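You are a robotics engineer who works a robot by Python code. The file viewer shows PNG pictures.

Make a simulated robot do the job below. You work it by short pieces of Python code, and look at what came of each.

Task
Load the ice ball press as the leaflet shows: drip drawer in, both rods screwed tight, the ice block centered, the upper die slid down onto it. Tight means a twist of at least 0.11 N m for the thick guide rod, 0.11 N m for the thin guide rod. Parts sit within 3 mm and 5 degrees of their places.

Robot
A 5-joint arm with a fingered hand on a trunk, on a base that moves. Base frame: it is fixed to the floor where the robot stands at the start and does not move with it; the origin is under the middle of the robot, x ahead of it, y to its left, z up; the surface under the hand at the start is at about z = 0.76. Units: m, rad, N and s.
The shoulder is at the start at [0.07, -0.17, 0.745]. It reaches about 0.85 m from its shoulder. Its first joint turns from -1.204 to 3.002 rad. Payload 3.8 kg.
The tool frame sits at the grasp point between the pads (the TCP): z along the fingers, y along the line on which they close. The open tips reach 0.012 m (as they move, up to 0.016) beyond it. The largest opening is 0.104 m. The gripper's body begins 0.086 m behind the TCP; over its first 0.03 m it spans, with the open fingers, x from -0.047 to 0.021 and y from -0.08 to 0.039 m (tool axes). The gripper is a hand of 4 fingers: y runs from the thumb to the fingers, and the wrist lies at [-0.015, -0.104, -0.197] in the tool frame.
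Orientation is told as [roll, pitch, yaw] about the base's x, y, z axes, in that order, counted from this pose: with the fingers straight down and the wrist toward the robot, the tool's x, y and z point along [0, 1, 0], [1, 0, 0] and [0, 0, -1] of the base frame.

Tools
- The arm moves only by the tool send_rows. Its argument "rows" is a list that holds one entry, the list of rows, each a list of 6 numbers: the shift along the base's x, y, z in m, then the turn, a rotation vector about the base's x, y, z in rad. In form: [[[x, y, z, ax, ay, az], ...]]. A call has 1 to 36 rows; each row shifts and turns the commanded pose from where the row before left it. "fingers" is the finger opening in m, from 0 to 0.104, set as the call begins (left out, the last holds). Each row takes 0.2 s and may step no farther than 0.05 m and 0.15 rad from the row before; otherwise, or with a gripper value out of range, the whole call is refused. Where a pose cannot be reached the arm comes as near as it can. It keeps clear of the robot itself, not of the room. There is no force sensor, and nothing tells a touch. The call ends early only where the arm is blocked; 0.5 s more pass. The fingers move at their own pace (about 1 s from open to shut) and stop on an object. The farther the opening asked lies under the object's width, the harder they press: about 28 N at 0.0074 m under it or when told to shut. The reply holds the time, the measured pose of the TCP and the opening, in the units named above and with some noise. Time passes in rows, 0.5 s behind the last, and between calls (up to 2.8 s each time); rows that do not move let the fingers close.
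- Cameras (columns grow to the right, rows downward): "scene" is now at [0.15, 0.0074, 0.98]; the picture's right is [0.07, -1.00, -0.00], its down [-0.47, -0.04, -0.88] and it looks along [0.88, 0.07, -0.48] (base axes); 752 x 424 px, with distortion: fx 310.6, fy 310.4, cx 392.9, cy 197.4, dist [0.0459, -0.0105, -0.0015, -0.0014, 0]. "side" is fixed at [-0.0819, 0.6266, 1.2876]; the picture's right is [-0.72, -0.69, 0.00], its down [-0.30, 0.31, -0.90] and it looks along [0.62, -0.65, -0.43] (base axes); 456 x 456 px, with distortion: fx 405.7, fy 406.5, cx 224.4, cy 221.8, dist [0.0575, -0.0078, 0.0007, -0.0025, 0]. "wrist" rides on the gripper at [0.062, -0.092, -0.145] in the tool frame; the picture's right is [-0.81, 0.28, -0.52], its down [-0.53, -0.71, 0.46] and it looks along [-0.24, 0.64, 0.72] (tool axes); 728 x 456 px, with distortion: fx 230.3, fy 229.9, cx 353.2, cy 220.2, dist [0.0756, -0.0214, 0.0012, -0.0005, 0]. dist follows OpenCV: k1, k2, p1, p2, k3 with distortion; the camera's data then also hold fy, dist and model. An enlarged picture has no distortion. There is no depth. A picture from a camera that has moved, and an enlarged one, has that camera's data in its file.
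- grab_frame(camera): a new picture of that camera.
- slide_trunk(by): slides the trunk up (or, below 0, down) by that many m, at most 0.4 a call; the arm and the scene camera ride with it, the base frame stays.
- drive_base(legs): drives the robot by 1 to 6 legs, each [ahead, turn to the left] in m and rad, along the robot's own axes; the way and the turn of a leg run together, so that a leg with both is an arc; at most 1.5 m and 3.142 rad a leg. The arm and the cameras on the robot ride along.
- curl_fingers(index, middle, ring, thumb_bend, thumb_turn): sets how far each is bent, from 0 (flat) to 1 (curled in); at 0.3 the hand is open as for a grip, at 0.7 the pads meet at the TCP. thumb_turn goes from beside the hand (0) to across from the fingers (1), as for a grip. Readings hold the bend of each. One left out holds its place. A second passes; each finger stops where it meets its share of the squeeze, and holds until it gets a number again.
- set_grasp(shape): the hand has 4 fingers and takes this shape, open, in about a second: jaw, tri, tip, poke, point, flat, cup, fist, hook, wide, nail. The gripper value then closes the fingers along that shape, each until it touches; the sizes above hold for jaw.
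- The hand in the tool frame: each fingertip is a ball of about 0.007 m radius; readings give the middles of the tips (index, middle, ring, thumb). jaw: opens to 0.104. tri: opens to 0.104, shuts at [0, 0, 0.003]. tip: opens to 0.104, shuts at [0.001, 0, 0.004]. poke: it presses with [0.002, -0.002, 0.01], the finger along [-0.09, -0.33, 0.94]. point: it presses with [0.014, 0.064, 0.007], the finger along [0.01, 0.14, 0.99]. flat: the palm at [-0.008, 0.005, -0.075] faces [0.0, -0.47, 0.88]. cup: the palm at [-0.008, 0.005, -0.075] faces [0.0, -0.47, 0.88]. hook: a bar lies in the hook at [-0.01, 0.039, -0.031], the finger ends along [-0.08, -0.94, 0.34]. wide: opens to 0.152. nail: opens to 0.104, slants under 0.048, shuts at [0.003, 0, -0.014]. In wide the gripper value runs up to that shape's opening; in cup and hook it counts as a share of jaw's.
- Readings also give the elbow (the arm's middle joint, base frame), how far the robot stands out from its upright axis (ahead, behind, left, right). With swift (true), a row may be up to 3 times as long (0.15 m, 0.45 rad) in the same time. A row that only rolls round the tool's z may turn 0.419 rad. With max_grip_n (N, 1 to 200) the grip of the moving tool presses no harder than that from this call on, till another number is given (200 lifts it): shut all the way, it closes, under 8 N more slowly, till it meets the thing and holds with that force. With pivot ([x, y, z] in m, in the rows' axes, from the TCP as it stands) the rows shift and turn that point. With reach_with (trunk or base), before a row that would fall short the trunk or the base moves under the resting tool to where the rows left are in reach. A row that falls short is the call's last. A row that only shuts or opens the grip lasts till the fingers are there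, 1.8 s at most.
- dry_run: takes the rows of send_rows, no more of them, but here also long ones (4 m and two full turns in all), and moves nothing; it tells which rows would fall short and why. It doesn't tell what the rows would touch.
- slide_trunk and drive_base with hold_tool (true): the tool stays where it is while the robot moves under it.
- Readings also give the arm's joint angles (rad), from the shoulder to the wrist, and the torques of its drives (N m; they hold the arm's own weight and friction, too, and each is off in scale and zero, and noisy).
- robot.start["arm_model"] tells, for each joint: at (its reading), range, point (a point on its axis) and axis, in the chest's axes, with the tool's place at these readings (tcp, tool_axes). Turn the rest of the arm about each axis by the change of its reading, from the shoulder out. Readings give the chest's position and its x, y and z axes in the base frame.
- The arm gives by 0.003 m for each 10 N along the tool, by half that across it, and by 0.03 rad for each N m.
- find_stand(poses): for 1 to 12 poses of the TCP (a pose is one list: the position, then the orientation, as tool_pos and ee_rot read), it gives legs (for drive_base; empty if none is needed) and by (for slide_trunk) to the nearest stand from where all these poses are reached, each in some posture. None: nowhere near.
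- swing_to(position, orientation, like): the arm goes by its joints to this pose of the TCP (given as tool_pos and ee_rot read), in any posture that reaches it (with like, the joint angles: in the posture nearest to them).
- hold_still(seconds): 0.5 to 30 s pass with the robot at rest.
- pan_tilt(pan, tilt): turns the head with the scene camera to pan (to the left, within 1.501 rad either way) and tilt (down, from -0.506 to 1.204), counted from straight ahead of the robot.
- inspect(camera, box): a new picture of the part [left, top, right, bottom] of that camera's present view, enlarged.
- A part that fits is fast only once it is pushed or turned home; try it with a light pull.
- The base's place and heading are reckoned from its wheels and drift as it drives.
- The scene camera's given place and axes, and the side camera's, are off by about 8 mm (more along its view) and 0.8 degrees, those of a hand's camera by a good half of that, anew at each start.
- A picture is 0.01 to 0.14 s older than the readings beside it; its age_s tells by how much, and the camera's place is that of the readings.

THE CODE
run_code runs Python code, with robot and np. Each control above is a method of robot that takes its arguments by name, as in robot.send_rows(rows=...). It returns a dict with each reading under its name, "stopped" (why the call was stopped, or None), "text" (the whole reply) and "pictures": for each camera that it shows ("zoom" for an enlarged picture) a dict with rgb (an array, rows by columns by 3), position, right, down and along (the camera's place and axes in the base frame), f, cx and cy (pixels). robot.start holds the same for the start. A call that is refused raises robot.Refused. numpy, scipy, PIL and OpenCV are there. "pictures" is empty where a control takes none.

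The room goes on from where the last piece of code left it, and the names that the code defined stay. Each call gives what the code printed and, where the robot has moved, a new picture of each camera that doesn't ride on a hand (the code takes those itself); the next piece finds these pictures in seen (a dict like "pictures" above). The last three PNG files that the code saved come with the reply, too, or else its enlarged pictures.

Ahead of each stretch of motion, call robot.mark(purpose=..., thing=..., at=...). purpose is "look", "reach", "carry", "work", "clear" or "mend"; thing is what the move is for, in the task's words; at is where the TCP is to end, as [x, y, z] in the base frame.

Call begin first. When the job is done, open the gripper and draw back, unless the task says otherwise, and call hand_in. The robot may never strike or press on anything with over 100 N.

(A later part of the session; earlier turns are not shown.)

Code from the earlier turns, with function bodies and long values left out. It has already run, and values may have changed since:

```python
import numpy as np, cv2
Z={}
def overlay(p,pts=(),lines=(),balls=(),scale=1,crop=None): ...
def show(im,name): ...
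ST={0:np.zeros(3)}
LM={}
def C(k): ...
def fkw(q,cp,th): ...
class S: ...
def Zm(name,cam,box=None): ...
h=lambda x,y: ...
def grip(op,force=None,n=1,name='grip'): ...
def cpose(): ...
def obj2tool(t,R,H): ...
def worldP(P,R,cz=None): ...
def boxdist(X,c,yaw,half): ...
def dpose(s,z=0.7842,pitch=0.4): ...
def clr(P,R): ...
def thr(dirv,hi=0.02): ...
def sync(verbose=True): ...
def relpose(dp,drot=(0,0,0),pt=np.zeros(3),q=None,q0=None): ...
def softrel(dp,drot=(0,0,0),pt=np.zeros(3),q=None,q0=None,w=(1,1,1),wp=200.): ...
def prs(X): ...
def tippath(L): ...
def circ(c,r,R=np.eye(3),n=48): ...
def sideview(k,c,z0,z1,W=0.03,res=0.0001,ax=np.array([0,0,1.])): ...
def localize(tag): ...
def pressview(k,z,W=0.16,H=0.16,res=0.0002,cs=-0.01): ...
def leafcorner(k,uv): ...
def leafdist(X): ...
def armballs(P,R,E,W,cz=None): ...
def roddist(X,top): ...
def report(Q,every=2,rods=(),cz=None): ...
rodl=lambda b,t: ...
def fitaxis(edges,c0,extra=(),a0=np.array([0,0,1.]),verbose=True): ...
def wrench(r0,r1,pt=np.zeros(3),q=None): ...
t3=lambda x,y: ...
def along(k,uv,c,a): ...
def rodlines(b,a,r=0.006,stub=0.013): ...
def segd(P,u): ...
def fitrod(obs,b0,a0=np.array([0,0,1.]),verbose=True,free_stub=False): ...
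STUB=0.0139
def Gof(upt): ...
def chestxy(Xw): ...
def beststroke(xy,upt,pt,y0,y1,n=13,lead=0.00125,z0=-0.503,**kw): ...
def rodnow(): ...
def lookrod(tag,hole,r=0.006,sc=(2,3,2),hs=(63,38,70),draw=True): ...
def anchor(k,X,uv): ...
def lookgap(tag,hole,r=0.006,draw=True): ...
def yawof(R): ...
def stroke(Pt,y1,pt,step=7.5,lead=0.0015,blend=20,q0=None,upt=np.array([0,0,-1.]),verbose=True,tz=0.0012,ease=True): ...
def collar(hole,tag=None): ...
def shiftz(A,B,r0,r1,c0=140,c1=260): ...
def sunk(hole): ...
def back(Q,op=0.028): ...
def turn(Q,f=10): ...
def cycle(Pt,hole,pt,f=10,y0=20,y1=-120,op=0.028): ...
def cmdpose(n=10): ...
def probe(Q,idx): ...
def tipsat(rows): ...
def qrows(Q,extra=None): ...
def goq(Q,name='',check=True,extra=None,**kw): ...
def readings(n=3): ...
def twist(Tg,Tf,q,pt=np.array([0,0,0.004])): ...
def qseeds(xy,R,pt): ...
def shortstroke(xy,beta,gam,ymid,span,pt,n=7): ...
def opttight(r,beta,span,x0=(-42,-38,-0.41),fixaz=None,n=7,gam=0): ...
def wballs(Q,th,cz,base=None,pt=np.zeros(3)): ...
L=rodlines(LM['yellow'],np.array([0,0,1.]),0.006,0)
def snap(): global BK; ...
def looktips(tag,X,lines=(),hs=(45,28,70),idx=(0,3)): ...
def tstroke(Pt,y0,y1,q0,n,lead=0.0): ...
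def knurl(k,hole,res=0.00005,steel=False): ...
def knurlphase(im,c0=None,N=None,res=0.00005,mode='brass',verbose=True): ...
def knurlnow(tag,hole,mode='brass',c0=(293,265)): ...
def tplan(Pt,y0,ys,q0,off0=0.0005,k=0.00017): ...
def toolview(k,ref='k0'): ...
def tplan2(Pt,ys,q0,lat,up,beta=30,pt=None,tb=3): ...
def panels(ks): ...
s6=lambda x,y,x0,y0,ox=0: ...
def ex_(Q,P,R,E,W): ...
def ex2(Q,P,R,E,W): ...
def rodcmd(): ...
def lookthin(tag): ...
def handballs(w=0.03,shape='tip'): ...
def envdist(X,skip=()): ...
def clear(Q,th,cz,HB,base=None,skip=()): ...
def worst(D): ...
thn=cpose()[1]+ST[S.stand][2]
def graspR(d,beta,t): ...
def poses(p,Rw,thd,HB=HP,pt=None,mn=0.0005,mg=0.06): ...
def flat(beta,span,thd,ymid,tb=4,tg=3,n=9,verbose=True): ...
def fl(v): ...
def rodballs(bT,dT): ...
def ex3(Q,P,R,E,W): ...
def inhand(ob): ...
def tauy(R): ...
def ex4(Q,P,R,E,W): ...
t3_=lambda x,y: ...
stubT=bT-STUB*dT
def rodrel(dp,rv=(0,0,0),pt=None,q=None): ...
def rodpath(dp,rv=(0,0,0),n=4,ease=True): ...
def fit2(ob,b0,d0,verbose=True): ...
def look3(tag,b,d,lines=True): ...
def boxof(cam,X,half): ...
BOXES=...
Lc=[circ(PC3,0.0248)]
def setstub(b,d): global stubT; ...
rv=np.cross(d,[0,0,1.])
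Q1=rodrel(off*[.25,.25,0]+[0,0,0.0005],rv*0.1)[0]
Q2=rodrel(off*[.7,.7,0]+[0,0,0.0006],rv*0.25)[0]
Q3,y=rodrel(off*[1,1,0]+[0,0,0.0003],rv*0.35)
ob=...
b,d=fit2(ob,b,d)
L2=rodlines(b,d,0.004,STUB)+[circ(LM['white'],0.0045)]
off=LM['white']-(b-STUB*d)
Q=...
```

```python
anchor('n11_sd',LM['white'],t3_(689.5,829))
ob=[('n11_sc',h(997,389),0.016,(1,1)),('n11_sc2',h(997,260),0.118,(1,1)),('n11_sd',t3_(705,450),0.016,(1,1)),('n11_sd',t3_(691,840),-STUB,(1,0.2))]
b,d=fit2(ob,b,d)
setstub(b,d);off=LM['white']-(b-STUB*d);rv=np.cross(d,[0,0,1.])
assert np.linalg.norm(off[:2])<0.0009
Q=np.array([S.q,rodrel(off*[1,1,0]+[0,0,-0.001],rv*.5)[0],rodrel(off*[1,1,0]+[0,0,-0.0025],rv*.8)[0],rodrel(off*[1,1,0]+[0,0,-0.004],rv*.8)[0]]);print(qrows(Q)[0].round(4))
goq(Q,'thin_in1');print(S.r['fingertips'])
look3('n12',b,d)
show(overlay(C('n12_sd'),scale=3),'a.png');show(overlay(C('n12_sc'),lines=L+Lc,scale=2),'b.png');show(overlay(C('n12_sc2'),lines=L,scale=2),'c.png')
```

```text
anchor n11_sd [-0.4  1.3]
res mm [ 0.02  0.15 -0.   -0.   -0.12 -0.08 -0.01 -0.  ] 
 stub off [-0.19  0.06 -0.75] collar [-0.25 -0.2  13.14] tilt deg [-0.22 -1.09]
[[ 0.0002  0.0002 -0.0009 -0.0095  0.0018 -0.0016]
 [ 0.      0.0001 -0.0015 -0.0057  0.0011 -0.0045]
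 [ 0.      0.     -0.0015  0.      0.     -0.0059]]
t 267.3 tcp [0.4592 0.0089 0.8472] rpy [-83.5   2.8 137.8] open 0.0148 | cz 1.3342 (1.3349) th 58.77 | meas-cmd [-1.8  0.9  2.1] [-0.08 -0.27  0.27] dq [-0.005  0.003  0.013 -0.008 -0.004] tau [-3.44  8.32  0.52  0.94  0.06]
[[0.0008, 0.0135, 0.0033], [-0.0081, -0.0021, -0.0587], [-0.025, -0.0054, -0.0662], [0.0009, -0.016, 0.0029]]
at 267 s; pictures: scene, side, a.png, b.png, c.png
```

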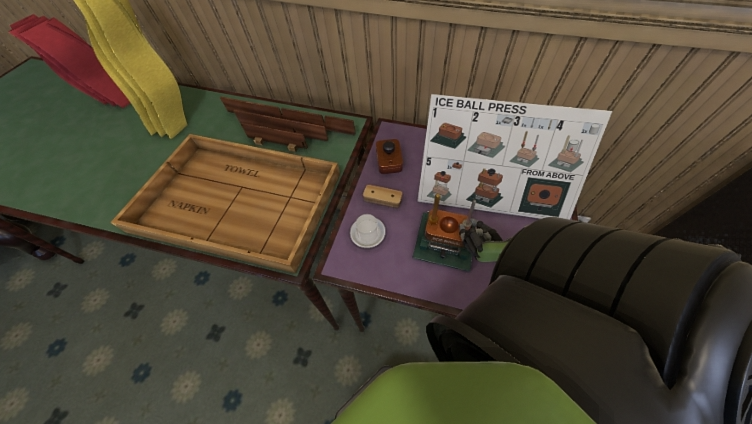

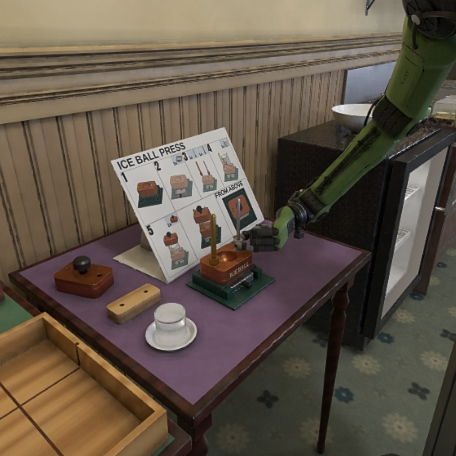

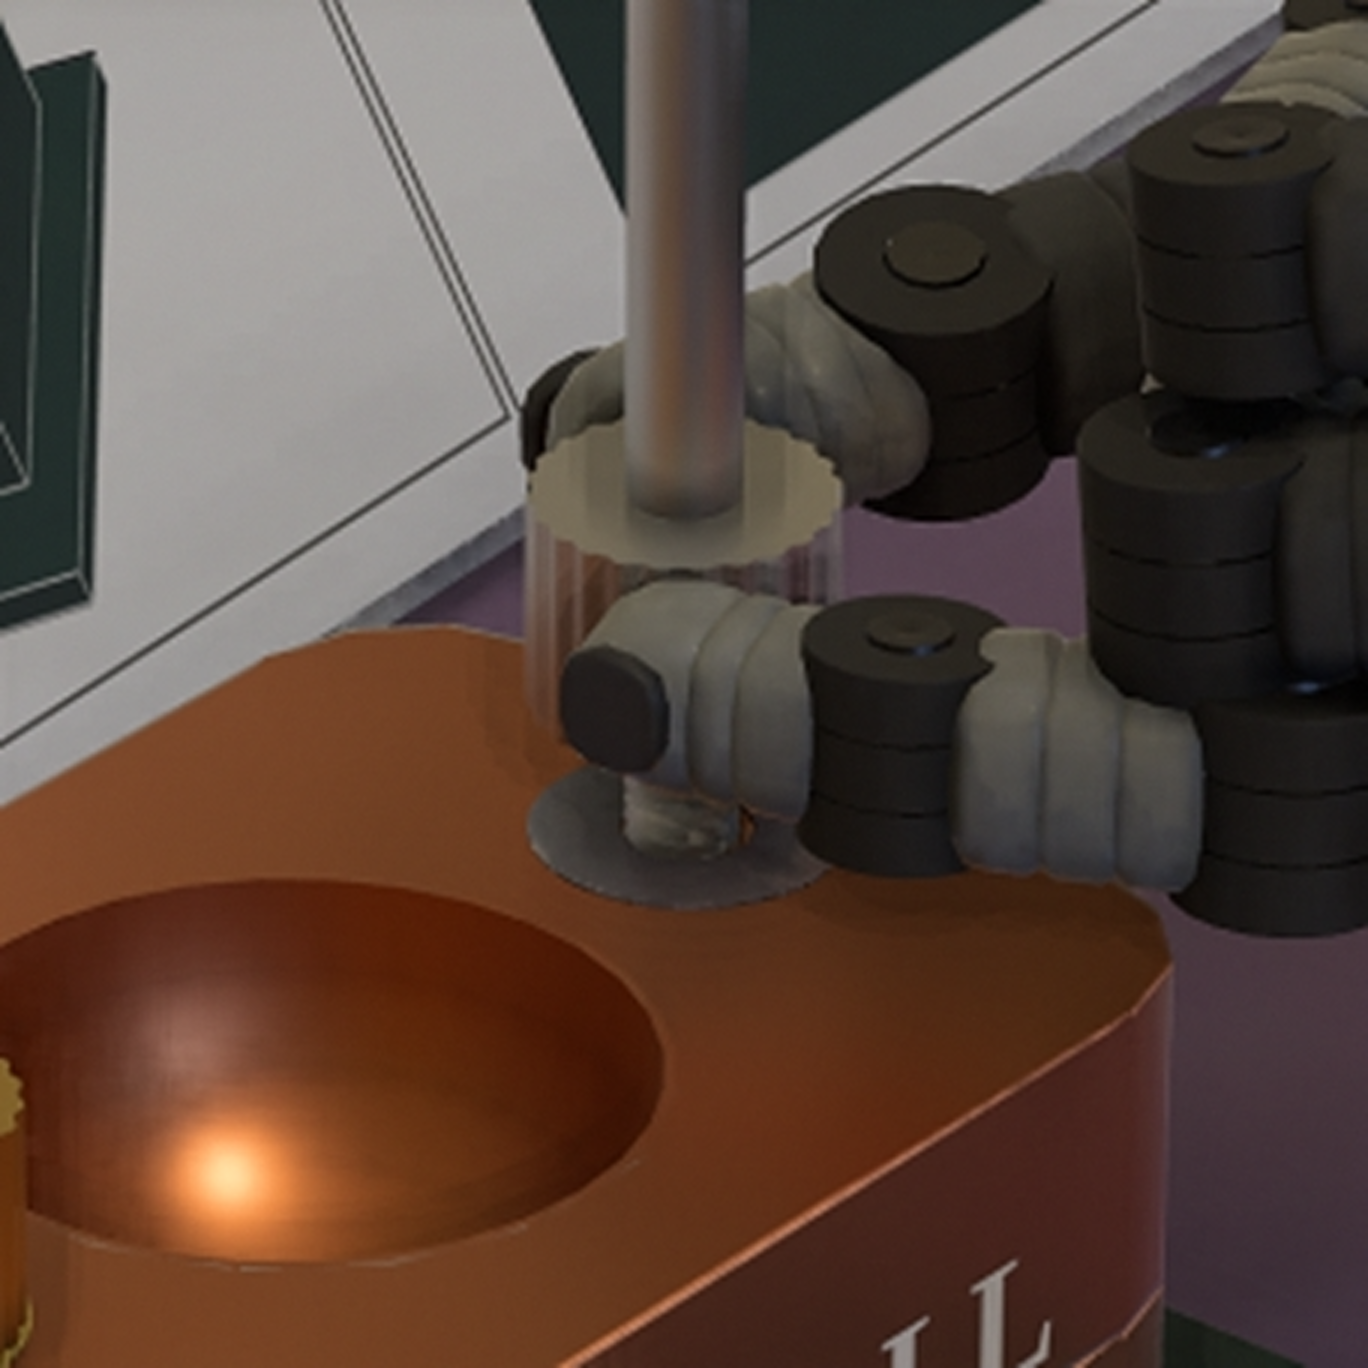

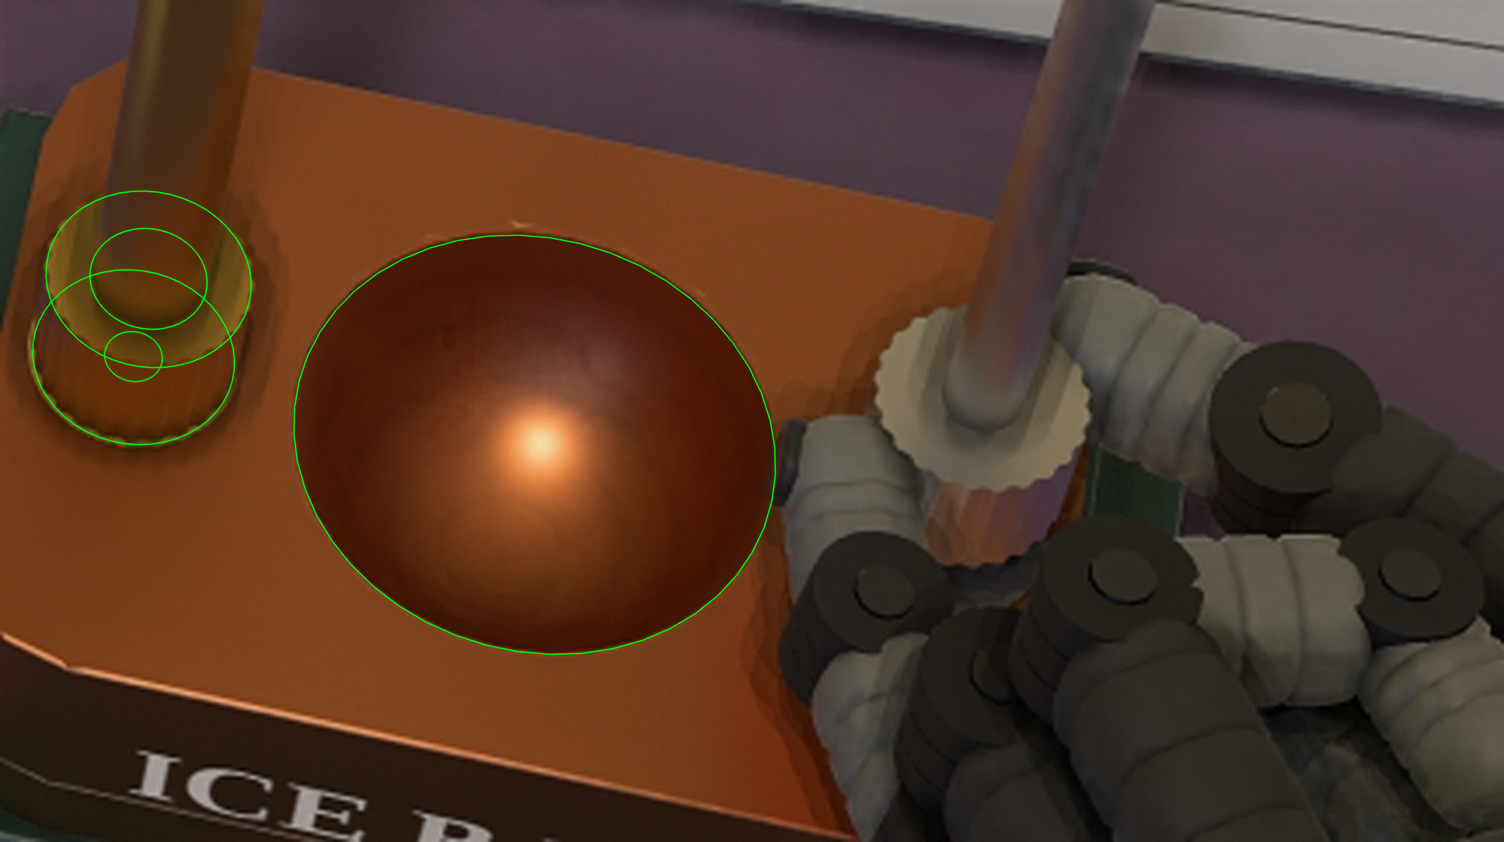

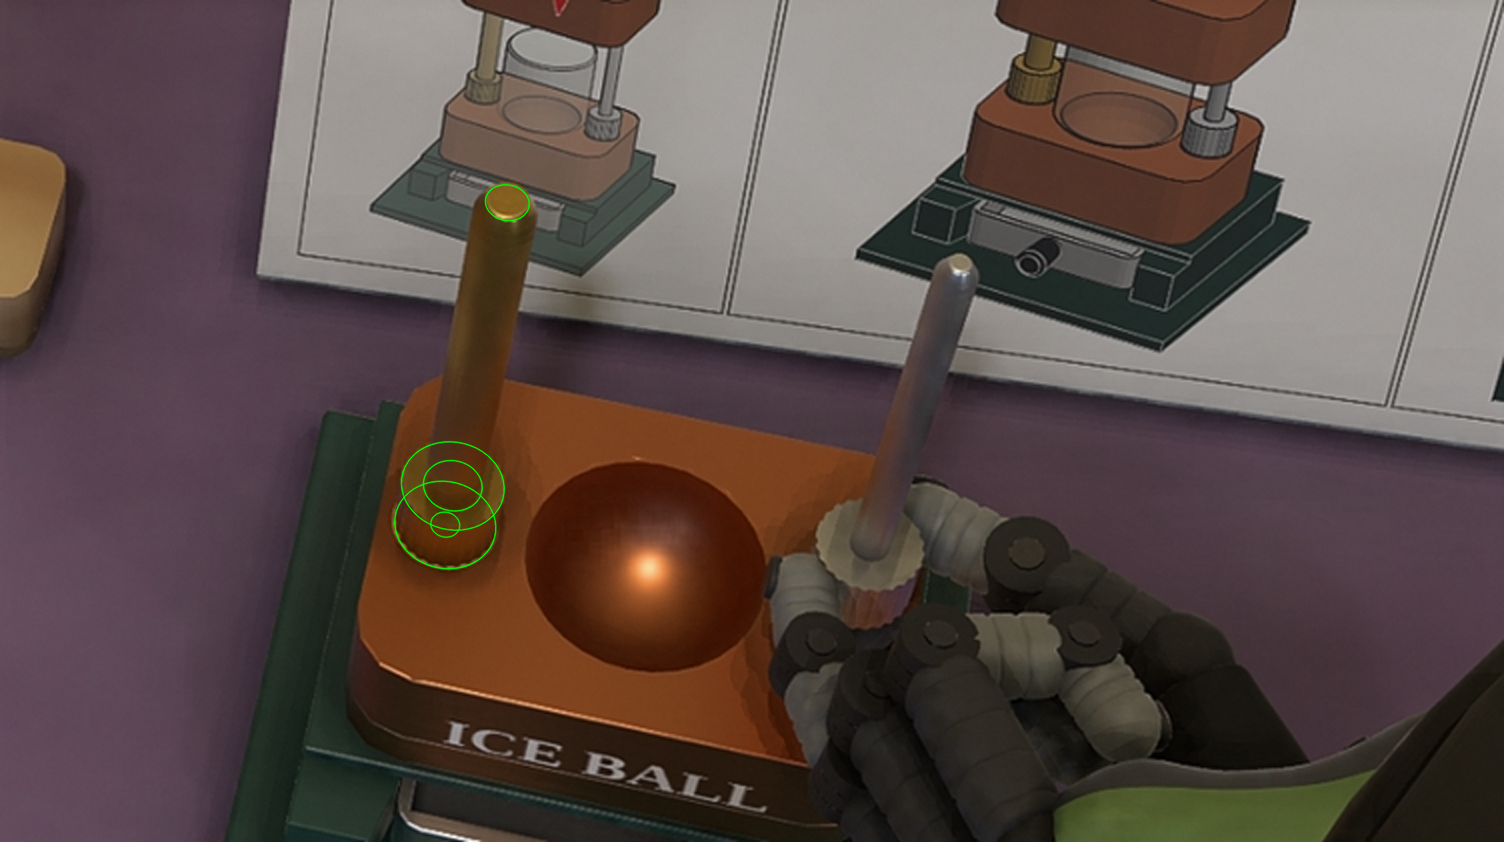

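```python
anchor('n12_sd',LM['white'],t3_(689.5,829))
ob=[('n12_sc',h(982,398),0.016,(1,1)),('n12_sc2',h(959,262),0.118,(1,1)),('n12_sd',t3_(686,491),0.016,(1,1)),('n12_sd',t3_(681,825),-STUB+0.004,(1,0.0))]
b,d=fit2(ob,b,d)
setstub(b,d);off=LM['white']-(b-STUB*d);rv=np.cross(d,[0,0,1.]);hc=(b-LM['white'])[2]
assert np.linalg.norm(off[:2])<0.0012 and hc<0.0105
dz=-(hc-0.0040)
Q=np.array([S.q]+[rodrel(off*[.7,.7,0]*min(1,2*f)+[0,0,dz*f],rv*.5*min(1,2*f))[0] for f in(0.3,0.6,0.85,1)]);print(qrows(Q)[0].round(4))
print({k:round(float(v.min())*1000,1) for k,v in clear(Q[-1],thn,S.cz,handballs(0.016)).items()})
goq(Q,'thin_in2');print(S.r['fingertips'])
look3('n13',b,d)
show(overlay(C('n13_sd'),scale=3),'a.png');show(overlay(C('n13_sc'),lines=L+Lc,scale=2),'b.png');show(overlay(C('n13_sc2'),lines=L,scale=2),'c.png')
```

```text
anchor n12_sd [-0.4  1.3]
res mm [-0.03 -0.13  0.02  0.04 -0.11  0.04  0.19 -0.  ] 
 stub off [ 0.71 -0.26 -3.79] collar [ 0.53  0.15 10.1 ] tilt deg [-0.71  1.69]
[[-0.0002 -0.     -0.0019  0.0088  0.0037 -0.009 ]
 [-0.0002 -0.0001 -0.0018  0.006   0.0025 -0.0082]
 [ 0.      0.     -0.0015  0.      0.     -0.0058]
 [ 0.      0.     -0.0009  0.      0.     -0.0035]]
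{'table': 8.4, 'leaf': 106.3, 'plate': 60.3, 'roof': 39.6, 'die': 3.9, 'thick': 59.9, 'ice': 208.4, 'stand': 192.0}
t 268.3 tcp [0.4602 0.0089 0.8395] rpy [-83.4   1.8 136.3] open 0.0148 | cz 1.3342 (1.3349) th 58.77 | meas-cmd [-0.4  1.   0.5] [-0.3   0.13  0.3 ] dq [-0.007  0.007  0.019 -0.015  0.002] tau [-2.53  8.14  1.51  0.94  0.09]
[[0.0008, 0.0135, 0.0033], [-0.0081, -0.0021, -0.0587], [-0.025, -0.0054, -0.0662], [0.0009, -0.016, 0.0029]]
at 268 s; pictures: scene, side, a.png, b.png, c.png
```

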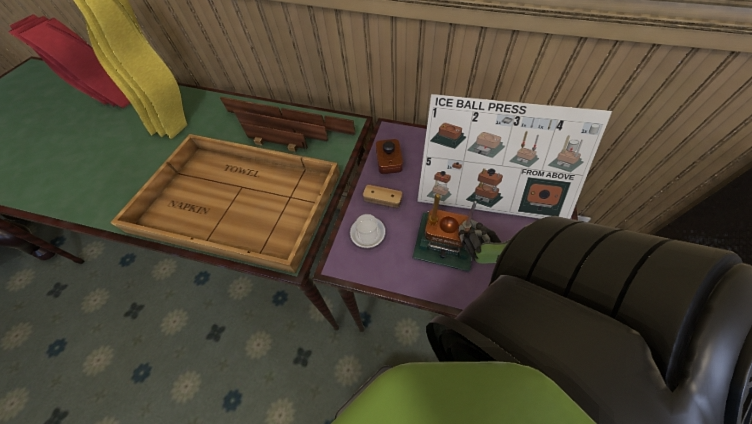

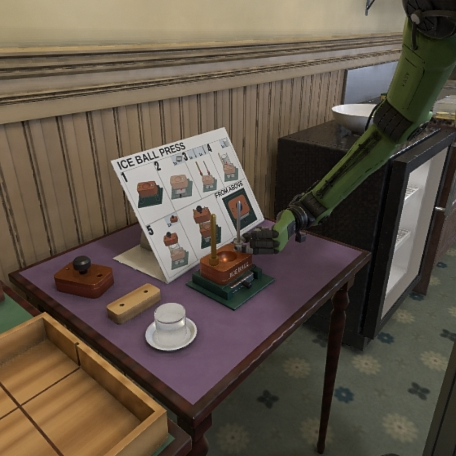

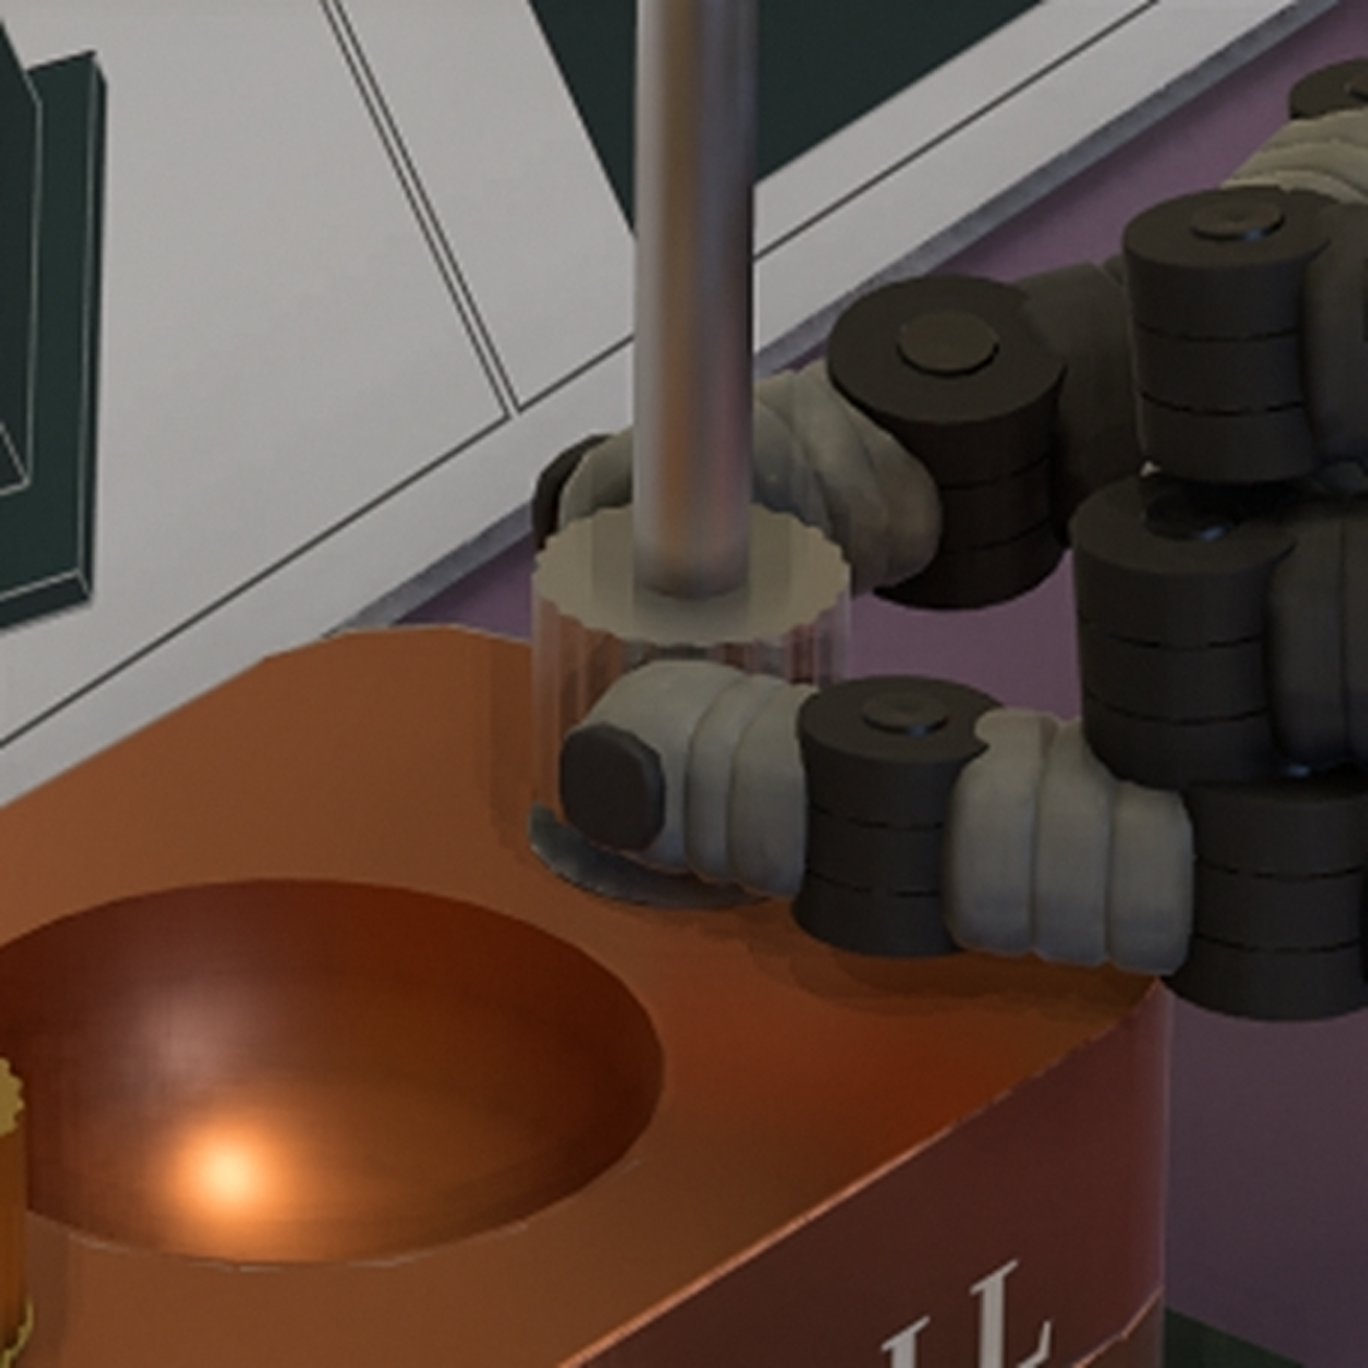

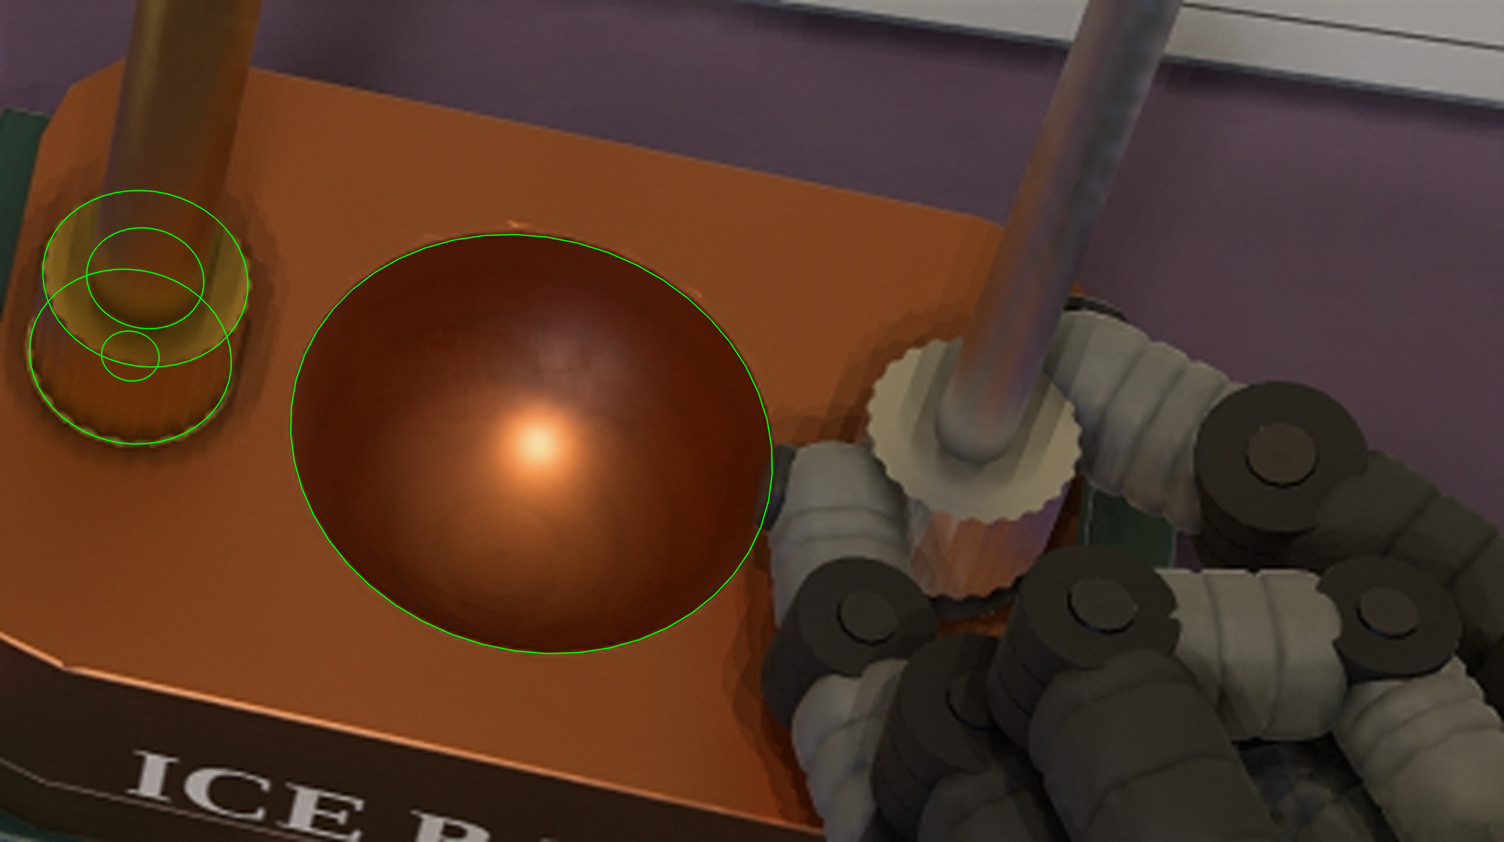

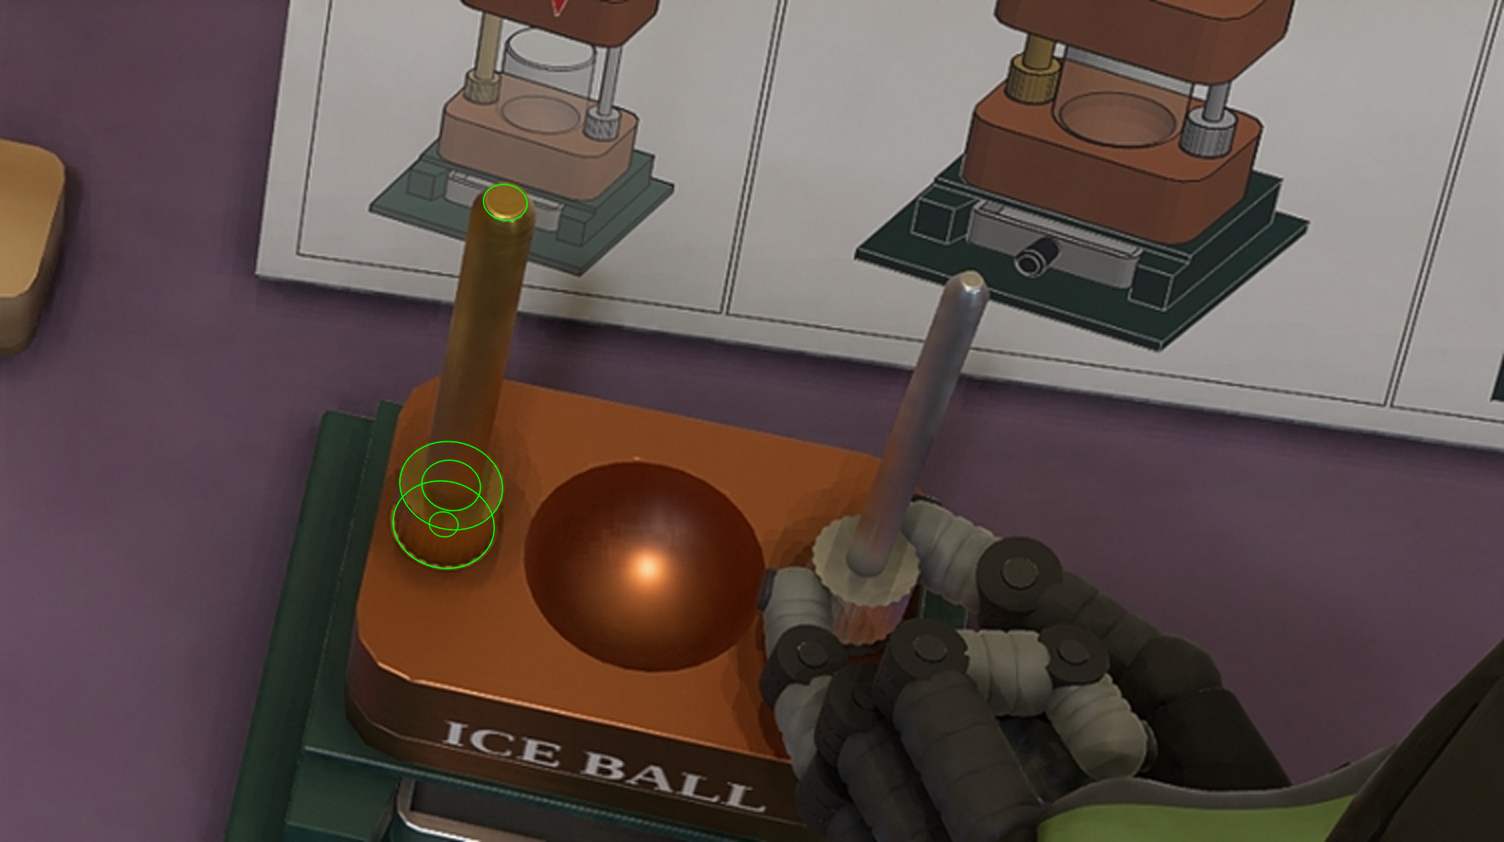

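```python
anchor('n13_sd',LM['white'],t3_(689.5,829))
ob=[('n13_sc',h(974,430),0.016,(1,1)),('n13_sc2',h(970,280),0.118,(1,1)),('n13_sd',t3_(691,572),0.016,(1,1))]
b,d=fit2(ob,b,d)
```

```text
anchor n13_sd [-0.4  1.3]
res mm [-0.   -0.02  0.   -0.    0.01  0.01] 
 stub off [  0.26  -0.25 -10.24] collar [ 0.28 -0.21  3.66] tilt deg [0.08 0.2 ]
at 268 s; pictures: none, as the robot has not moved
```

```python
robot.mark(purpose='clear',thing='thin guide rod',at=[0.460,0.009,0.840])
grip(0.036)
look3('n14',b,d)
show(overlay(C('n14_sd'),scale=3),'a.png');show(overlay(C('n14_sd2'),scale=3),'b.png');show(overlay(C('n14_sc2'),lines=L,scale=2),'c.png')
```

```text
t 269.7 tcp [0.46   0.0092 0.8395] rpy [-83.4   1.8 136.3] open 0.0363 | cz 1.3342 (1.3349) th 58.77 | meas-cmd [-0.6  1.3  0.5] [-0.3   0.13  0.3 ] dq [-0.007  0.007  0.019 -0.015  0.002] tau [-4.22  9.01  0.72  0.82  0.14]
   tips [[-0.0004, 0.0248, 0.004], [-0.0093, -0.0039, -0.0481], [-0.0249, -0.0073, -0.056], [0.0001, -0.0257, 0.0032]] [0.55, 0.94, 0.95, 0.56, 1.0]
at 270 s; pictures: scene, side, a.png, b.png, c.png
```

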